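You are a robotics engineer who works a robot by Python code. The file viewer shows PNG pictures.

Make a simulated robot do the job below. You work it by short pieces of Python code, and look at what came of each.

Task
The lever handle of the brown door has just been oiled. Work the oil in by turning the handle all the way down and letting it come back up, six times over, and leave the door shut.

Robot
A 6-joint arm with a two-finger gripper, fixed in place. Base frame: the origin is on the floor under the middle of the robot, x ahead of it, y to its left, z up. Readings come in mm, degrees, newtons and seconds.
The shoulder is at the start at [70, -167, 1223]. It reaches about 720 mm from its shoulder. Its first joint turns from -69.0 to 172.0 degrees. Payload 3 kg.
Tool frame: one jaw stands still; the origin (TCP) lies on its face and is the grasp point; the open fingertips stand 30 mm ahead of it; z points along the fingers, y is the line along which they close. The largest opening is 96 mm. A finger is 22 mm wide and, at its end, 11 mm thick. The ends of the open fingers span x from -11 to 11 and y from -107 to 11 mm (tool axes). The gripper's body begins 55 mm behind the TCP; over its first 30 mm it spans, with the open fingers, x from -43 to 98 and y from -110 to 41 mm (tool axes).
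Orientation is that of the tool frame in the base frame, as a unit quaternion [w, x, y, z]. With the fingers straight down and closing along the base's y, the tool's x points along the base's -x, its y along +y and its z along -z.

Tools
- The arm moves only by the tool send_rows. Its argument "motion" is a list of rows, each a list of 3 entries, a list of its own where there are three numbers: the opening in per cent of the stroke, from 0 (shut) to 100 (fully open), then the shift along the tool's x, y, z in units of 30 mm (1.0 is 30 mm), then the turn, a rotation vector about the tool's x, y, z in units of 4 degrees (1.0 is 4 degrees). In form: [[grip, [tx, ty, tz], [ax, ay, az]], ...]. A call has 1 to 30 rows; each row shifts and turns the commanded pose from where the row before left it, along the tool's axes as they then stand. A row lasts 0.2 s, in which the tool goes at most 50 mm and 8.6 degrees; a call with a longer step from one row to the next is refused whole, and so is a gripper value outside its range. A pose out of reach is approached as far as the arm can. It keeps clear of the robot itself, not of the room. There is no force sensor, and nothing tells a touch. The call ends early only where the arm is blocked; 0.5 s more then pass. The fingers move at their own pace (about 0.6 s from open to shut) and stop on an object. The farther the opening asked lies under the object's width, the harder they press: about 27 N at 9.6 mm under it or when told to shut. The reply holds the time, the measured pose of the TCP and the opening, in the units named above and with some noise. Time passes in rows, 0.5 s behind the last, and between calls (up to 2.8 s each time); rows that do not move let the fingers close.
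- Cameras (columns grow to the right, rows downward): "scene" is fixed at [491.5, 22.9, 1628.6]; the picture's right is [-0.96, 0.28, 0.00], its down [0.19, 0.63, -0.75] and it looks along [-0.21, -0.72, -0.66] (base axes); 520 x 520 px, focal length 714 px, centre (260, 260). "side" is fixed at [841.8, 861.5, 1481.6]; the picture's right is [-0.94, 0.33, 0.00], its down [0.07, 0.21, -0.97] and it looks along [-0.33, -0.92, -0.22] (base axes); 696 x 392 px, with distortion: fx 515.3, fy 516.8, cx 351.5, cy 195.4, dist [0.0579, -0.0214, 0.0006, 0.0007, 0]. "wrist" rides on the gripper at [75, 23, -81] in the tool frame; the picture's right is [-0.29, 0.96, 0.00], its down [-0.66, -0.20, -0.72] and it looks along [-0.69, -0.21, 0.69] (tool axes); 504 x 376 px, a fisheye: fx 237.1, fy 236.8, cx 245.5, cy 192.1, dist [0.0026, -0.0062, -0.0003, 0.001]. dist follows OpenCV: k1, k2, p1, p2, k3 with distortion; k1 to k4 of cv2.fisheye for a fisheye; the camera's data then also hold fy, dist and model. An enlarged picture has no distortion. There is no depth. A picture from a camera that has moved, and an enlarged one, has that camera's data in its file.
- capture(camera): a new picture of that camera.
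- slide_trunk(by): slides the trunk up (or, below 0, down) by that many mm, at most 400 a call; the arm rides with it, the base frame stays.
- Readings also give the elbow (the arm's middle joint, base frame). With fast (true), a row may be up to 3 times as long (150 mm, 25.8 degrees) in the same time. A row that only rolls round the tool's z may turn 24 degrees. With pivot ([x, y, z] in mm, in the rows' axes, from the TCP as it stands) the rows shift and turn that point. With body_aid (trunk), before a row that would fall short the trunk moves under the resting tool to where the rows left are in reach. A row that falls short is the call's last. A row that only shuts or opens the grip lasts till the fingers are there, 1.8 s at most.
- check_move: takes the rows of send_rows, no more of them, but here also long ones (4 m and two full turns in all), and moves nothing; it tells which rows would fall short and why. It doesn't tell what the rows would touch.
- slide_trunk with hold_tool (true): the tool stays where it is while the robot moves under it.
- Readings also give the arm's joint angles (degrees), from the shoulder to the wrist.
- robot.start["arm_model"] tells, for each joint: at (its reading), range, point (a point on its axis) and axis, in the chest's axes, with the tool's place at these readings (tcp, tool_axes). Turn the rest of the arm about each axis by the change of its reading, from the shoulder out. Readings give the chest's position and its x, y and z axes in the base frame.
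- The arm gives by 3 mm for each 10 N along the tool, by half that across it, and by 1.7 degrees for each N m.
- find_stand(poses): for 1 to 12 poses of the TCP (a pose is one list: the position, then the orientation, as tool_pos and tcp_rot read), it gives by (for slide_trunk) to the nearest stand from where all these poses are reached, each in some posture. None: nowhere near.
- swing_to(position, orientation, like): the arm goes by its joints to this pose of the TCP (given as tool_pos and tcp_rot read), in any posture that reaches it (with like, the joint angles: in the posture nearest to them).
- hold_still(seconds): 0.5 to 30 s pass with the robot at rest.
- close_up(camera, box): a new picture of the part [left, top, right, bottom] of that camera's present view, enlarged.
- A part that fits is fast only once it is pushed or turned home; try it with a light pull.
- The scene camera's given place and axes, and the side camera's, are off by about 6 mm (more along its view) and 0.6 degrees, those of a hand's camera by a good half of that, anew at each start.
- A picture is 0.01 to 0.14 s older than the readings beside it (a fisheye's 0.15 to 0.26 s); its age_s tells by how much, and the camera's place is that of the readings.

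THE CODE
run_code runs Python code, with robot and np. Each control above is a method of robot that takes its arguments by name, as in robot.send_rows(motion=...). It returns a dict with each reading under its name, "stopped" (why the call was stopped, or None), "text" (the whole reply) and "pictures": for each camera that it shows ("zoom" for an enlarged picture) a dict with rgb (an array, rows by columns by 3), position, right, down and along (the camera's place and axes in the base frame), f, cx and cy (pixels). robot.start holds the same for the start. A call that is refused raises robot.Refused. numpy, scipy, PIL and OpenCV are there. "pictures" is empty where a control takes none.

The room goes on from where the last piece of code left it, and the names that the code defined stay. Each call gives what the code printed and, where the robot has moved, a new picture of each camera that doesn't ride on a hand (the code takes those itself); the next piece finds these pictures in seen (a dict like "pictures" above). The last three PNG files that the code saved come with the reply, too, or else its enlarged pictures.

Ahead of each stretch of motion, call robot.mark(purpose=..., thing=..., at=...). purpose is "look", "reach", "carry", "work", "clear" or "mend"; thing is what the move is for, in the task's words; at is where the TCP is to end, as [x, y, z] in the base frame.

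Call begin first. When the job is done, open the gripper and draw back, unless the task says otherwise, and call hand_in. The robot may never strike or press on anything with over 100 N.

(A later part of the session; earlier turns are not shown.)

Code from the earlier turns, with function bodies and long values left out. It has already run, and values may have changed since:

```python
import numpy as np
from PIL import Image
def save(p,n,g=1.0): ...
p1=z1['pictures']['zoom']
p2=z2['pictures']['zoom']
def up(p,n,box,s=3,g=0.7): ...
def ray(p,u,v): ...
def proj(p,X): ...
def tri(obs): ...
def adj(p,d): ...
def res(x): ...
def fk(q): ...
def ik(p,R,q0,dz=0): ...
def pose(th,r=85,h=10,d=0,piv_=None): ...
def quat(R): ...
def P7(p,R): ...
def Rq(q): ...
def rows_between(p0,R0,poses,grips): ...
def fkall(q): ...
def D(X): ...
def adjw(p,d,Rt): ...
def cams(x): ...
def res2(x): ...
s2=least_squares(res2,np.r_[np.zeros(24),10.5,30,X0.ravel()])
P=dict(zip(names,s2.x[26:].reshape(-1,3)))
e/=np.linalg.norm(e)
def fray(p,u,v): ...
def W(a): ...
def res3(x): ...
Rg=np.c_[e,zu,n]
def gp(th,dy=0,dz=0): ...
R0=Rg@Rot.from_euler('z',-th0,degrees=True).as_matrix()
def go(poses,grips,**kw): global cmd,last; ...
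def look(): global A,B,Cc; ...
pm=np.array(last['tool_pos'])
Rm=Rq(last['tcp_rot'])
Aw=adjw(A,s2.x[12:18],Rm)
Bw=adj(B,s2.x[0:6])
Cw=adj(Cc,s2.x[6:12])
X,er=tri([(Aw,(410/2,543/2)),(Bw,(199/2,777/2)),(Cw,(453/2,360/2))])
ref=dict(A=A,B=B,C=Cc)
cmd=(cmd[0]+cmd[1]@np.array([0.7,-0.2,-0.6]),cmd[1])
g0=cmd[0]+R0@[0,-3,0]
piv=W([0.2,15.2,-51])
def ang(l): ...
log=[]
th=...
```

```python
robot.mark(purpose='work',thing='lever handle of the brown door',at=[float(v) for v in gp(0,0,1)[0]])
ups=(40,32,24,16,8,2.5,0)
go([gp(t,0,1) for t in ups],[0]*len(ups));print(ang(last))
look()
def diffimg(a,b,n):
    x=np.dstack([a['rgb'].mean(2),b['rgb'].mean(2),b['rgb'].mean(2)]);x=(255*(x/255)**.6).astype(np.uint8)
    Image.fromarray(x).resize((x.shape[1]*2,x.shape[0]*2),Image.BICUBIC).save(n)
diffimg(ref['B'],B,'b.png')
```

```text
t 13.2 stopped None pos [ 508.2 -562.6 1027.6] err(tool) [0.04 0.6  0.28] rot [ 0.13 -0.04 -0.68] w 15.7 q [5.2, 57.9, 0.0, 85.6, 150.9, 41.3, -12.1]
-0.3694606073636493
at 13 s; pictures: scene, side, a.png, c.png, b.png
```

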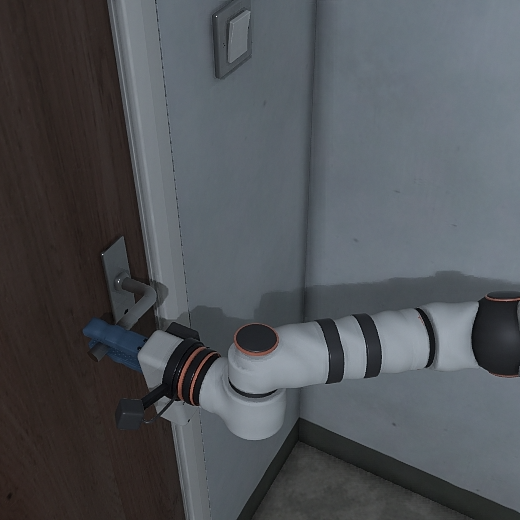

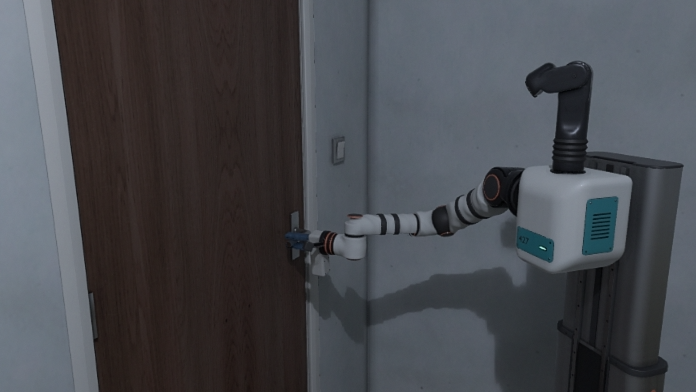

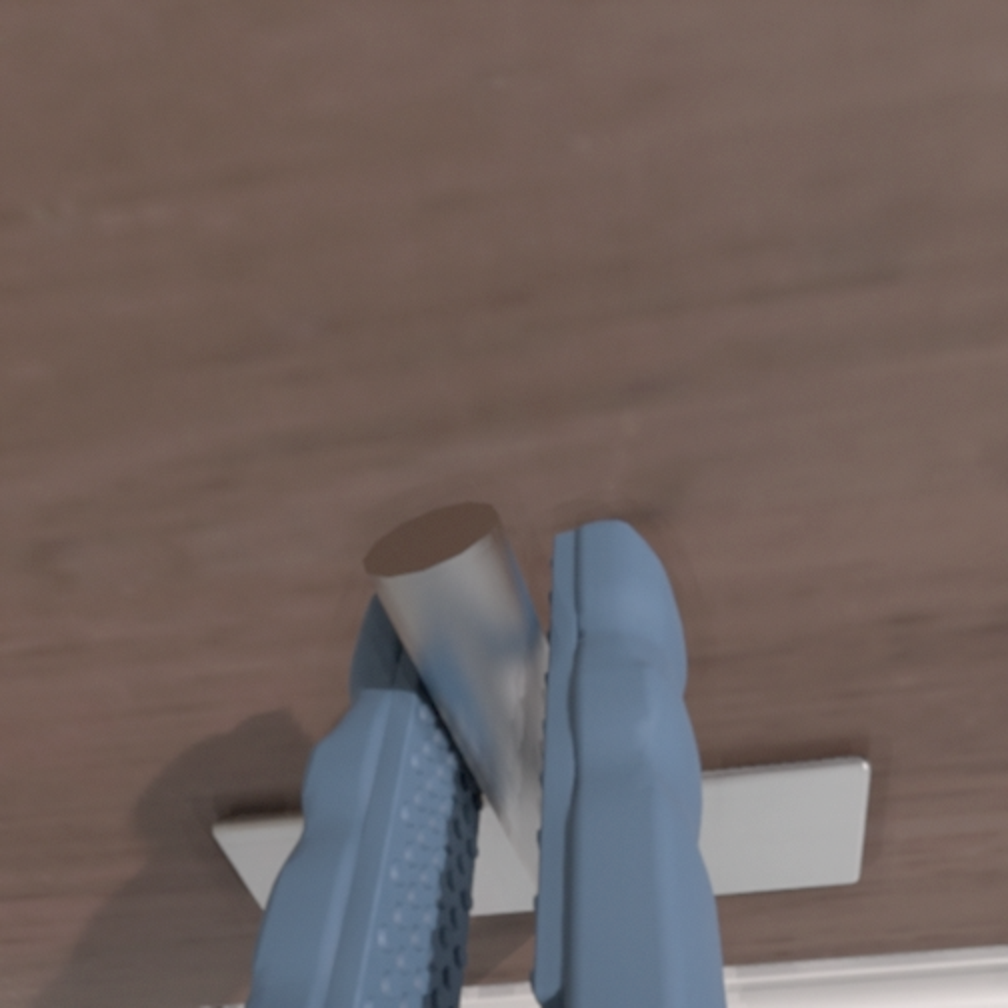

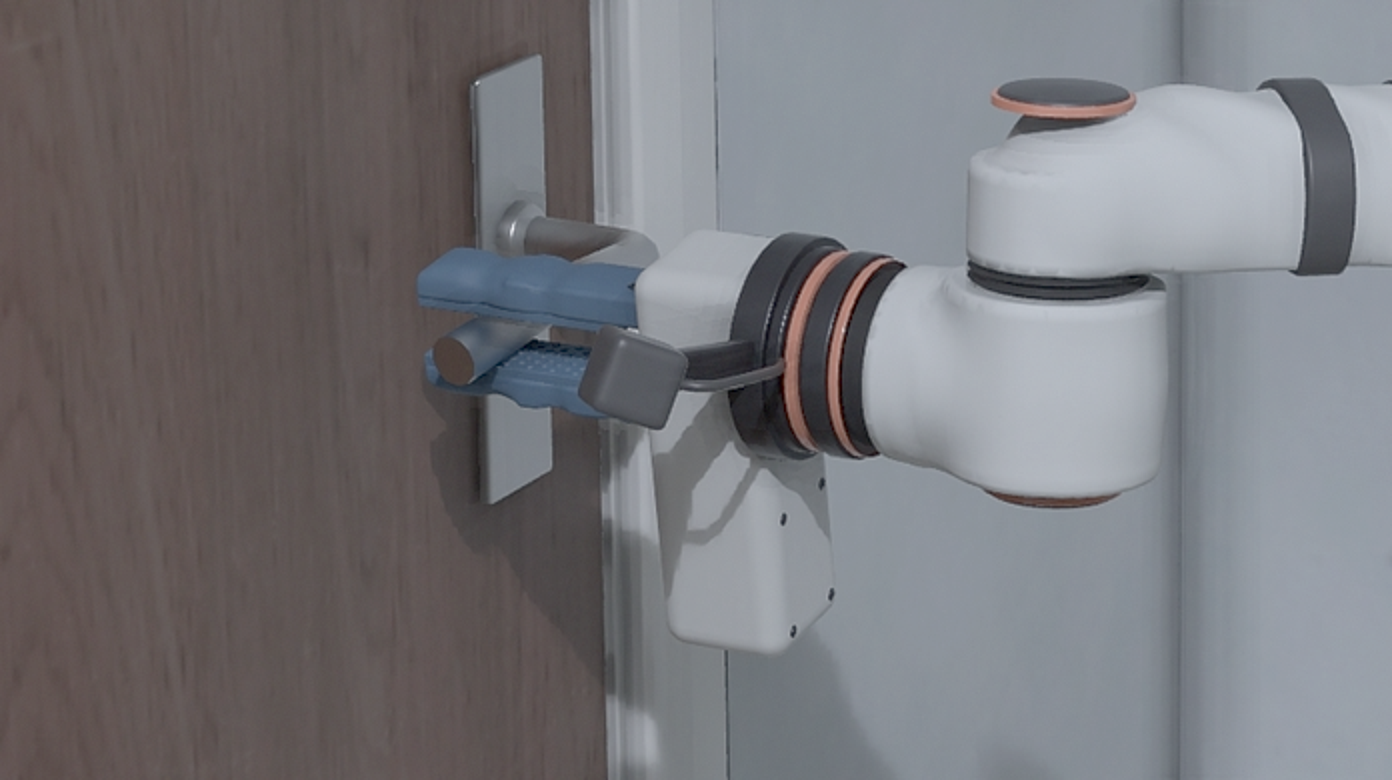

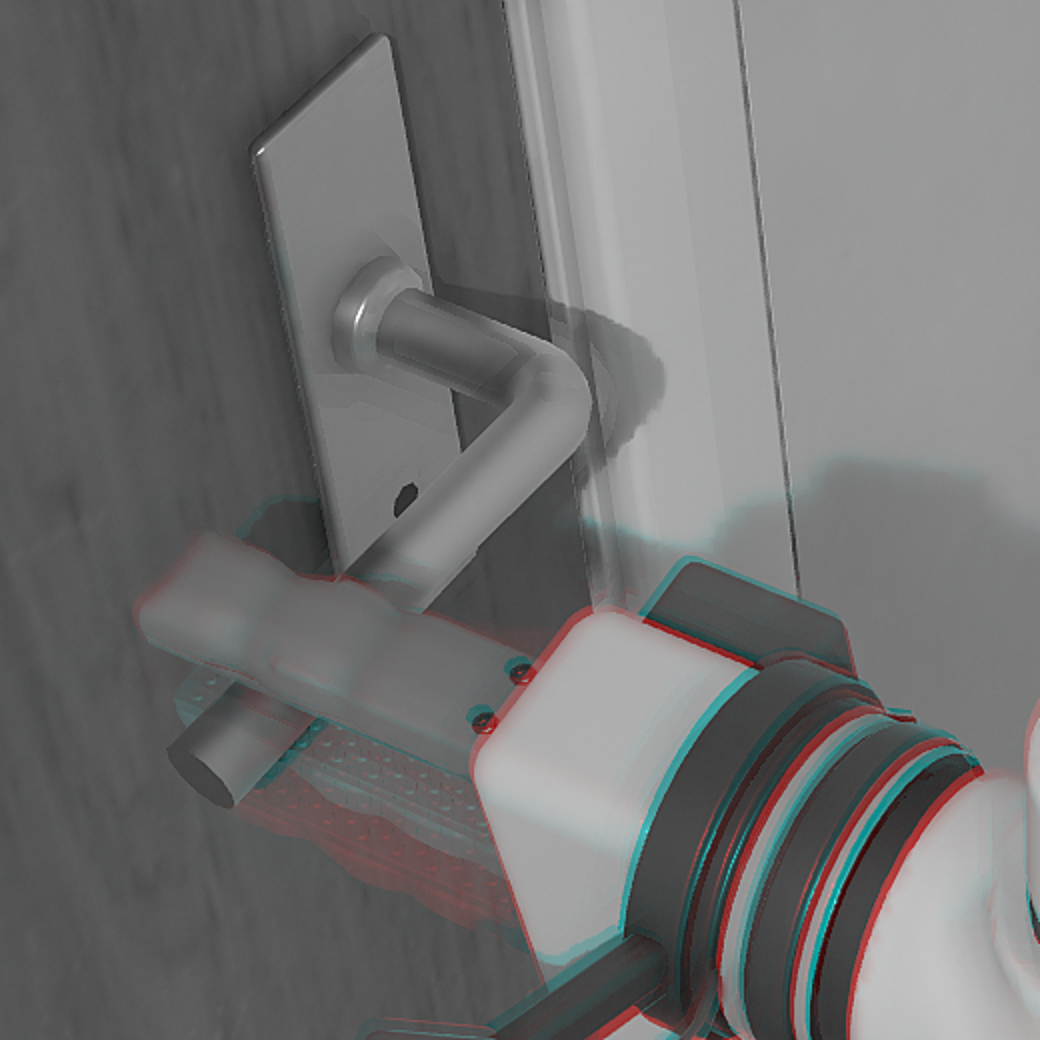

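```python
downs=(3.5,11,19,27,34,39.5,42.5);ups=(39,31.5,23.5,15.5,8,2.5,0)
bot=[];top=[]
def stroke(k):
    robot.mark(purpose='work',thing='lever handle of the brown door',at=[float(v) for v in gp(42.5,0,1)[0]])
    go([gp(t,0,1) for t in downs],[0]*7);a=ang(last);print('stroke',k,'down',round(a,2))
    bot.append(robot.close_up(camera='scene',box=[60,230,230,400])['pictures']['zoom'])
    assert not last['stopped'] and 38<a<42
    robot.mark(purpose='work',thing='lever handle of the brown door',at=[float(v) for v in gp(0,0,1)[0]])
    go([gp(t,0,1) for t in ups],[0]*7);a=ang(last);print('stroke',k,'up',round(a,2))
    top.append(robot.close_up(camera='scene',box=[60,230,230,400])['pictures']['zoom'])
    assert not last['stopped'] and abs(a)<1.5
stroke(2)
up(bot[-1],'a.png',(0,0,520,520),2);diffimg(ref['B'],top[-1],'b.png')
```

```text
t 14.9 stopped None pos [ 496.2 -573.6  967.5] err(tool) [-0.81  3.59 -0.49] rot [-0.26 -0.    1.01] w 15.7 q [5.5, 49.8, 0.0, 76.3, 134.3, 34.3, -42.2]
stroke 2 down 40.15
t 16.5 stopped None pos [ 507.1 -564.9 1029.1] err(tool) [-2.53  1.8   1.12] rot [ 0.01 -0.12 -0.82] w 15.7 q [5.2, 57.8, 0.0, 85.5, 150.8, 41.1, -12.1]
stroke 2 up -1.49
at 17 s; pictures: scene, side, a.png, b.png
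```

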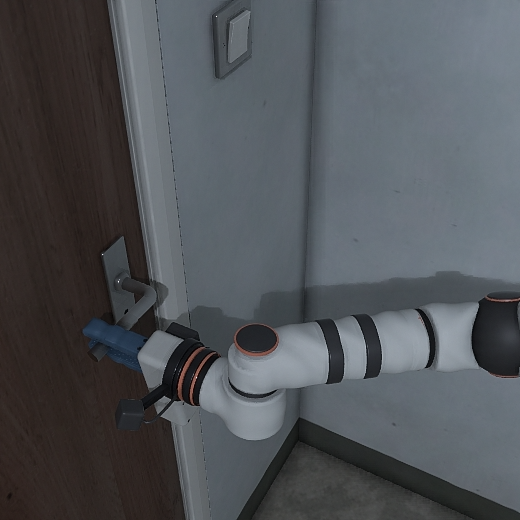

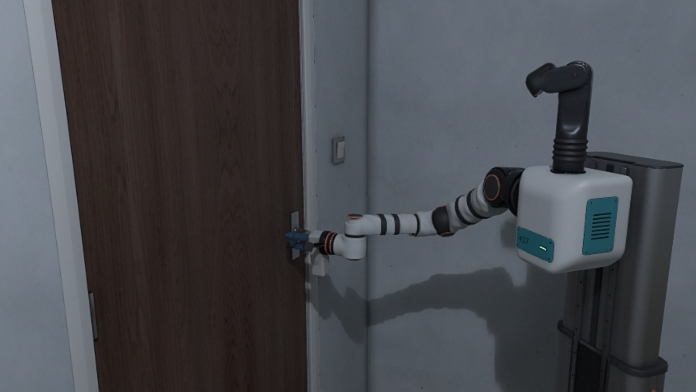

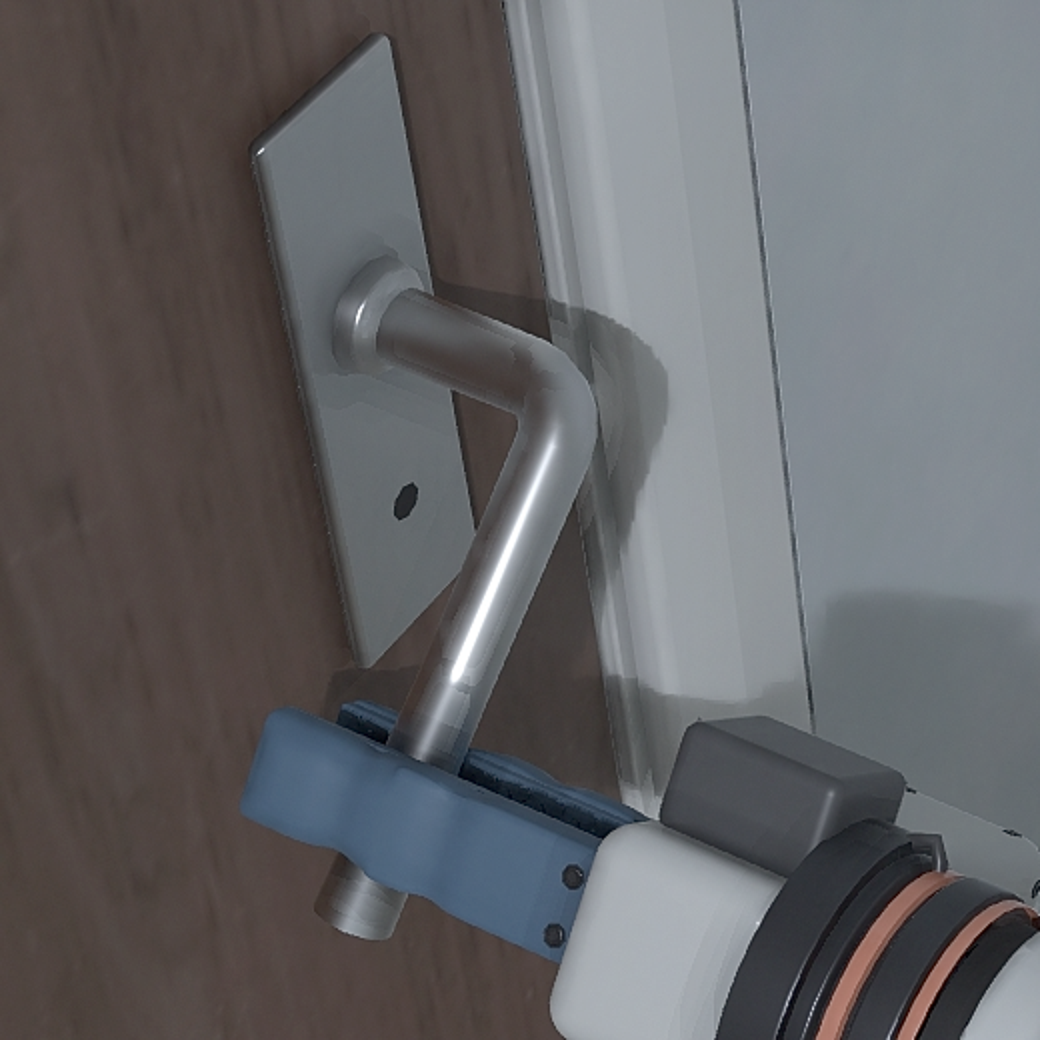

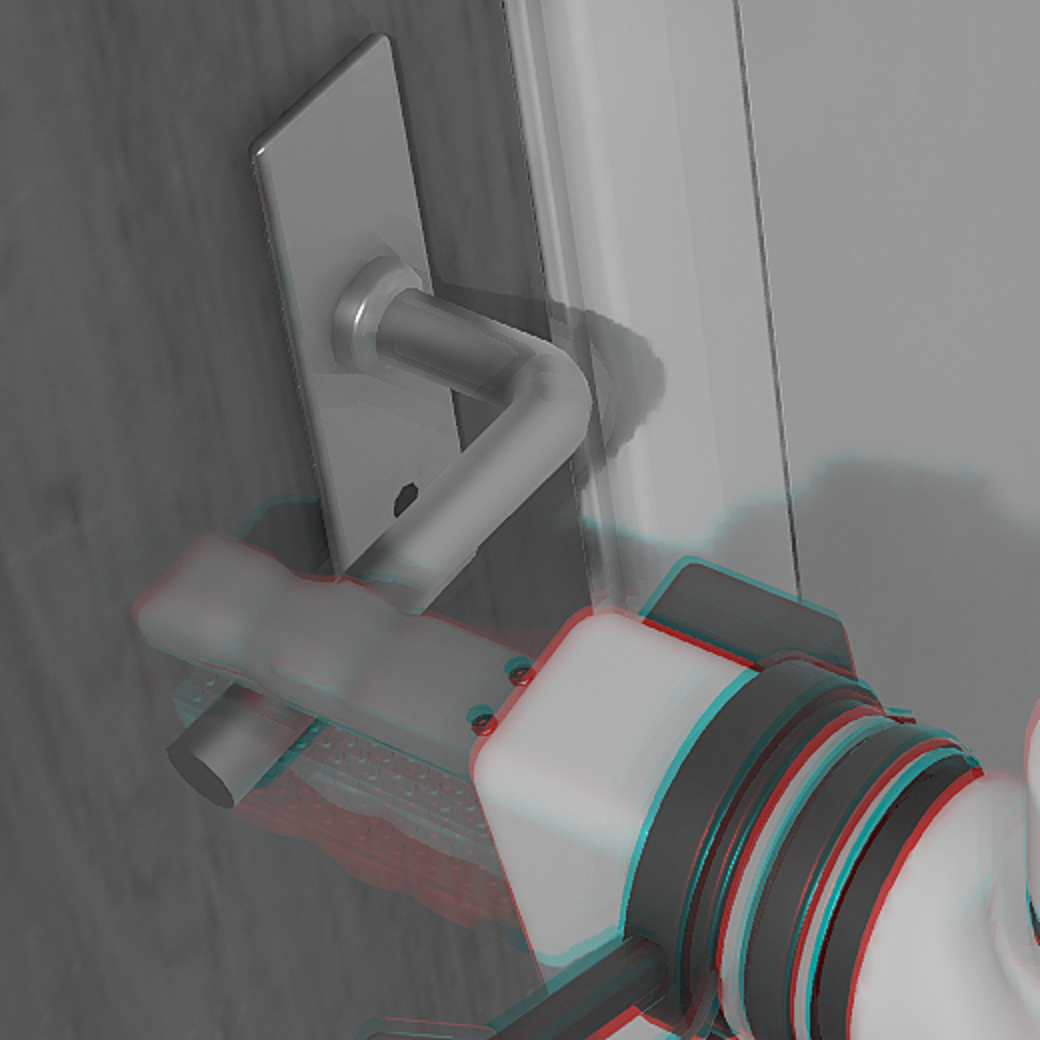

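```python
def stroke(k):
    robot.mark(purpose='work',thing='lever handle of the brown door',at=[float(v) for v in gp(42.5,0,1)[0]])
    go([gp(t,0,1) for t in downs],[0]*7);a=ang(last);print('stroke',k,'down',round(a,2))
    bot.append(robot.close_up(camera='scene',box=[60,230,230,400])['pictures']['zoom'])
    assert not last['stopped'] and 37.5<a<42
    robot.mark(purpose='work',thing='lever handle of the brown door',at=[float(v) for v in gp(0,0,1)[0]])
    go([gp(t,0,1) for t in ups],[0]*7);a=ang(last);print('stroke',k,'up',round(a,2))
    top.append(robot.close_up(camera='scene',box=[60,230,230,400])['pictures']['zoom'])
    assert not last['stopped'] and abs(a)<2.5
for k in (3,4,5,6): stroke(k)
m=np.vstack([np.hstack([p_['rgb'][:,60:330] for p_ in L]) for L in (bot,top)])
Image.fromarray((255*(m/255)**.7).astype(np.uint8)).save('a.png');diffimg(ref['B'],top[-1],'b.png')
```

```text
t 18.3 stopped None pos [ 496.6 -572.8  969.1] err(tool) [-1.48  5.28 -0.77] rot [-0.34  0.07  0.9 ] w 15.7 q [5.5, 49.8, 0.0, 76.2, 134.3, 34.2, -42.3]
stroke 3 down 39.0
t 19.9 stopped None pos [ 507.4 -562.5 1028.5] err(tool) [-0.56  1.43 -0.35] rot [ 0.08  0.06 -0.79] w 15.7 q [5.3, 57.8, 0.0, 85.5, 150.9, 41.1, -12.2]
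stroke 3 up -0.97
t 21.6 stopped None pos [ 496.6 -574.2  967.9] err(tool) [-1.21  3.74  0.22] rot [-0.23  0.08  0.81] w 15.7 q [5.4, 49.8, 0.0, 76.4, 134.3, 34.3, -42.4]
stroke 4 down 39.99
t 23.3 stopped None pos [ 508.2 -563.1 1028.7] err(tool) [-0.45  1.65  0.64] rot [-0.2   0.12 -0.98] w 15.7 q [5.1, 58.0, 0.0, 85.7, 150.7, 41.1, -12.1]
stroke 4 up -1.09
t 25.1 stopped None pos [ 497.4 -573.   968.1] err(tool) [-0.44  4.95 -0.06] rot [-0.21  0.14  0.95] w 15.7 q [5.3, 49.9, 0.0, 76.4, 134.5, 34.2, -42.4]
stroke 5 down 39.38
t 26.9 stopped None pos [ 507.3 -562.4 1027.8] err(tool) [-0.47  0.74 -0.5 ] rot [ 0.17 -0.01 -1.01] w 15.7 q [5.2, 57.8, 0.0, 85.6, 150.8, 41.2, -12.3]
stroke 5 up -0.53
t 28.7 stopped None pos [ 497.1 -574.   968.9] err(tool) [-1.65  4.77  0.43] rot [-0.2   0.02  0.88] w 15.7 q [5.4, 49.8, 0.0, 76.3, 134.2, 34.2, -42.1]
stroke 6 down 39.29
t 30.5 stopped None pos [ 509.  -562.3 1026.5] err(tool) [ 0.94 -0.4   0.64] rot [ 0.07  0.03 -0.96] w 15.7 q [5.3, 57.7, 0.0, 85.6, 150.8, 41.2, -12.4]
stroke 6 up 0.37
at 31 s; pictures: scene, side, a.png, b.png
```

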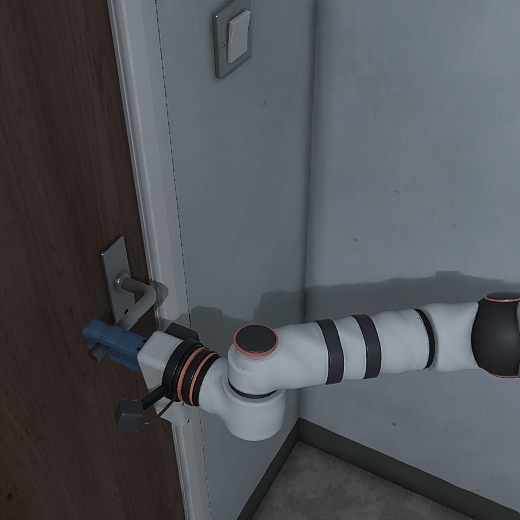

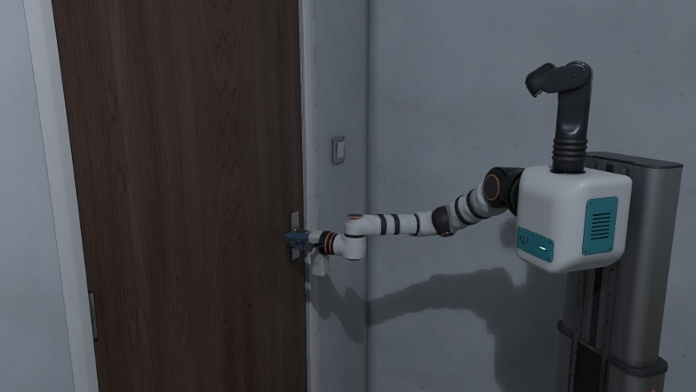

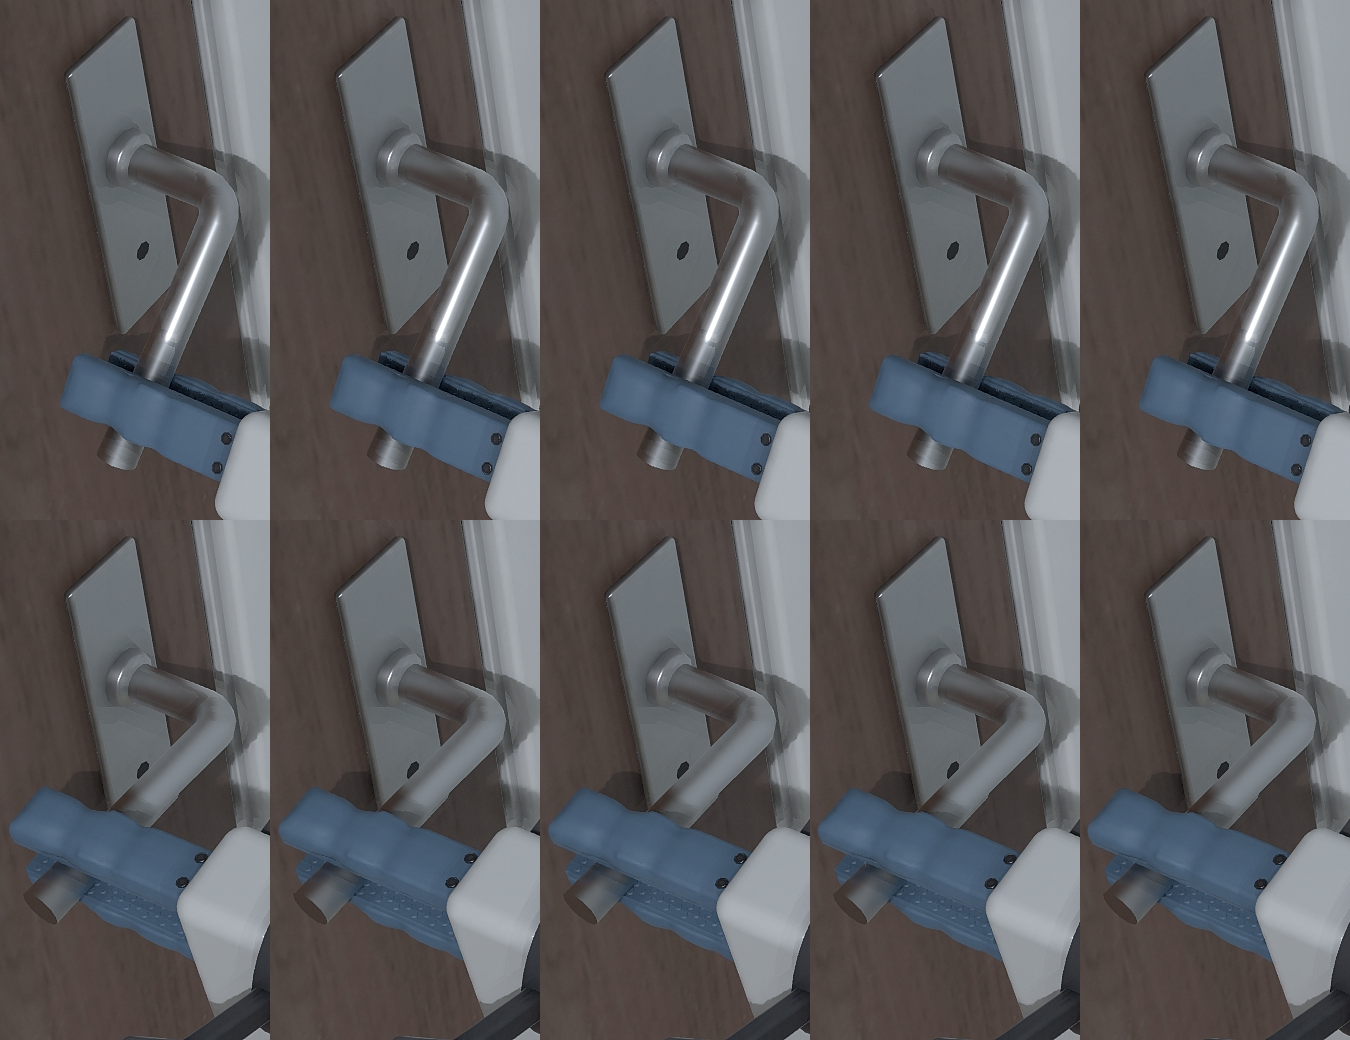

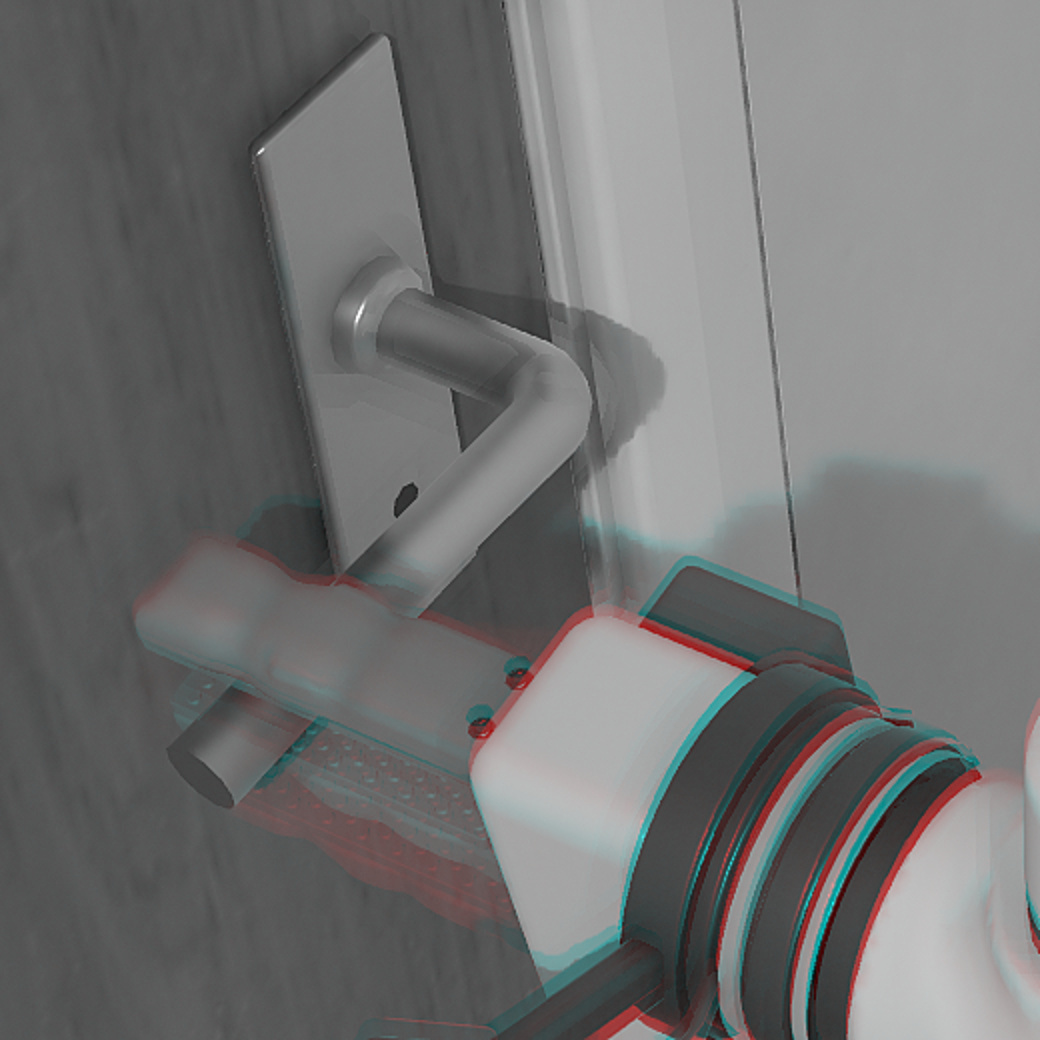

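```python
poses=[gp(0,0,1),gp(0,5,0),gp(0,6,-15),gp(0,6,-45),gp(0,6,-80),gp(0,6,-105),gp(0,6,-115)]
grips=[45,60,80,100,100,100,100]
t=robot.check_move(motion=rows_between(*cmd,poses,grips))['text'];print(t)
assert 'every row' in t
robot.mark(purpose='clear',thing='lever handle of the brown door',at=[float(v) for v in poses[-1][0]])
go(poses,grips)
f1=robot.close_up(camera='scene',box=[70,220,220,370])['pictures']['zoom']
f2=robot.close_up(camera='side',box=[265,200,335,270])['pictures']['zoom']
diffimg(p1,f1,'a.png');diffimg(p2,f2,'b.png')
```

```text
every row is in reach
t 33.0 stopped None pos [ 427.1 -480.2 1033.2] err(tool) [0.71 0.33 0.68] rot [ 0.16 -0.01 -0.14] w 95.9 q [-26.2, 83.8, 0.0, 118.1, 156.4, 75.6, 13.5]
at 33 s; pictures: scene, side, a.png, b.png
```

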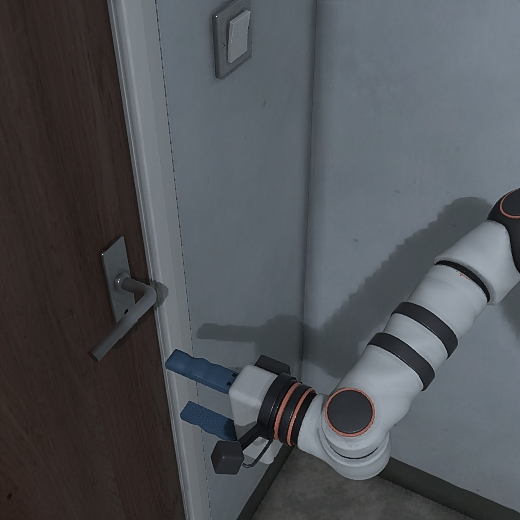

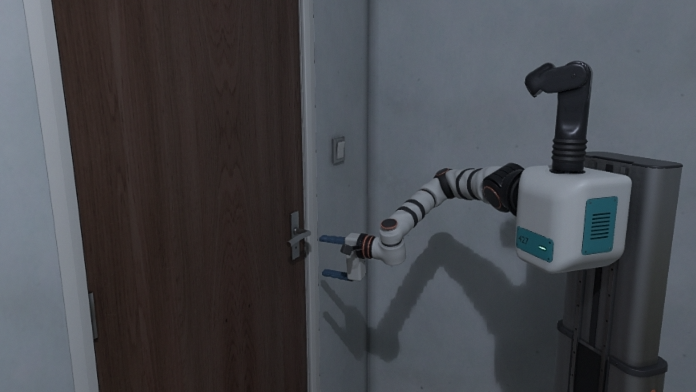

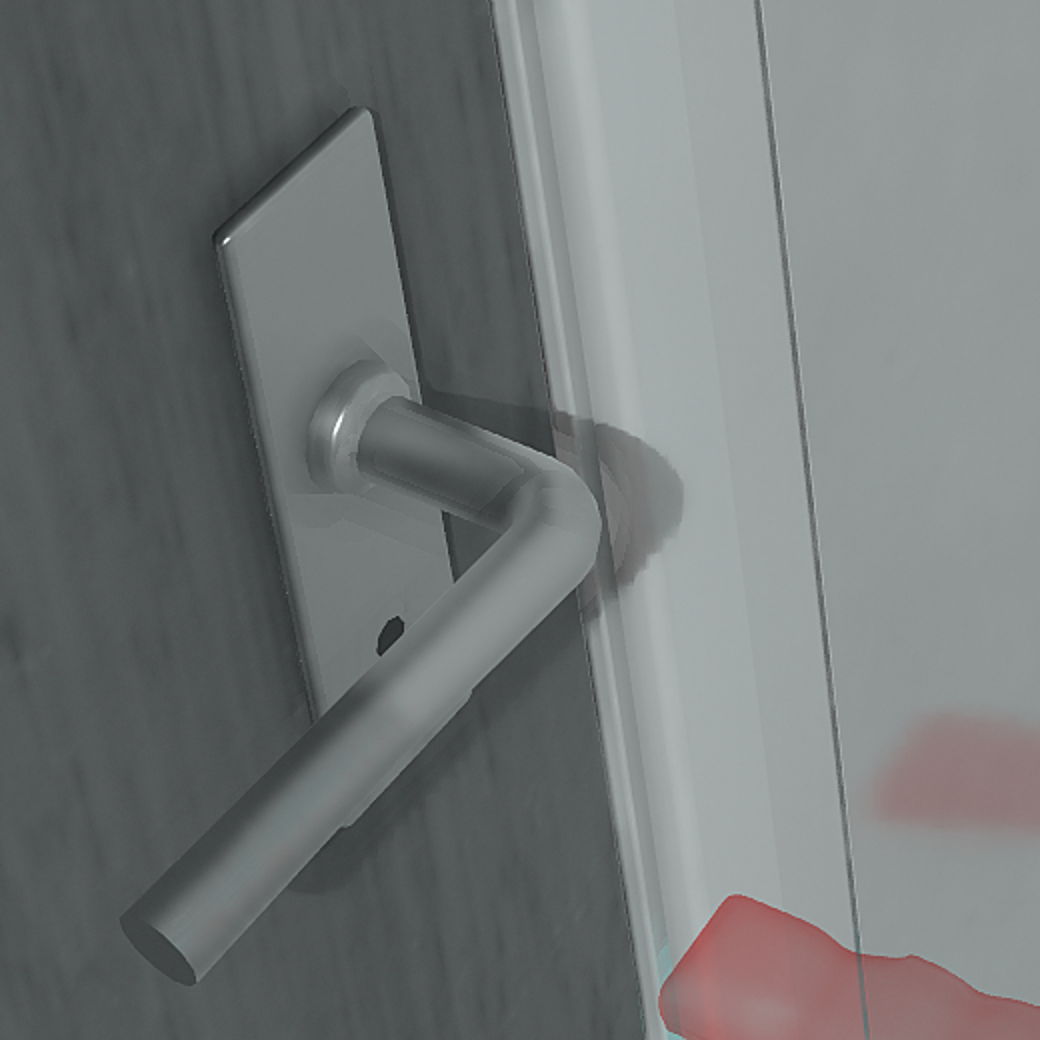

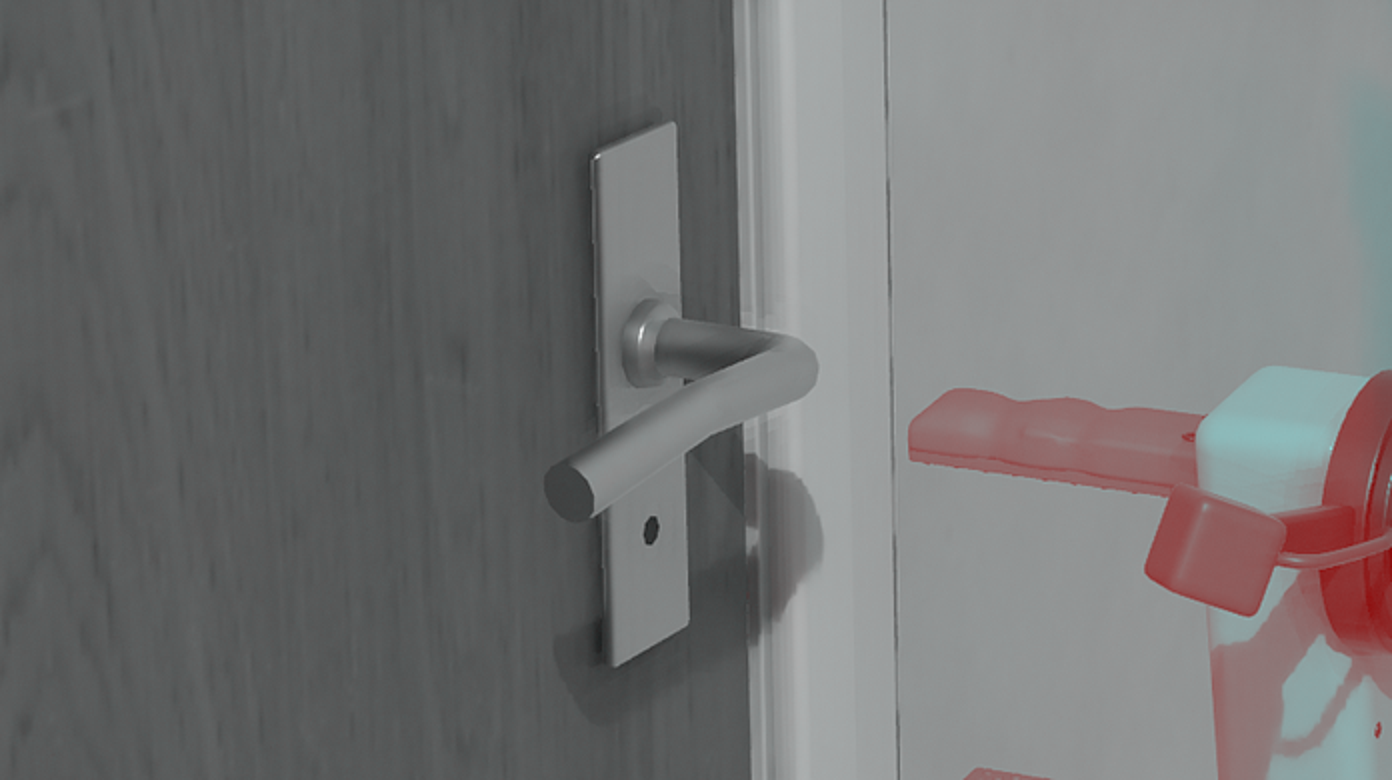

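Request:
hand_in()

```text
Handed in.
```

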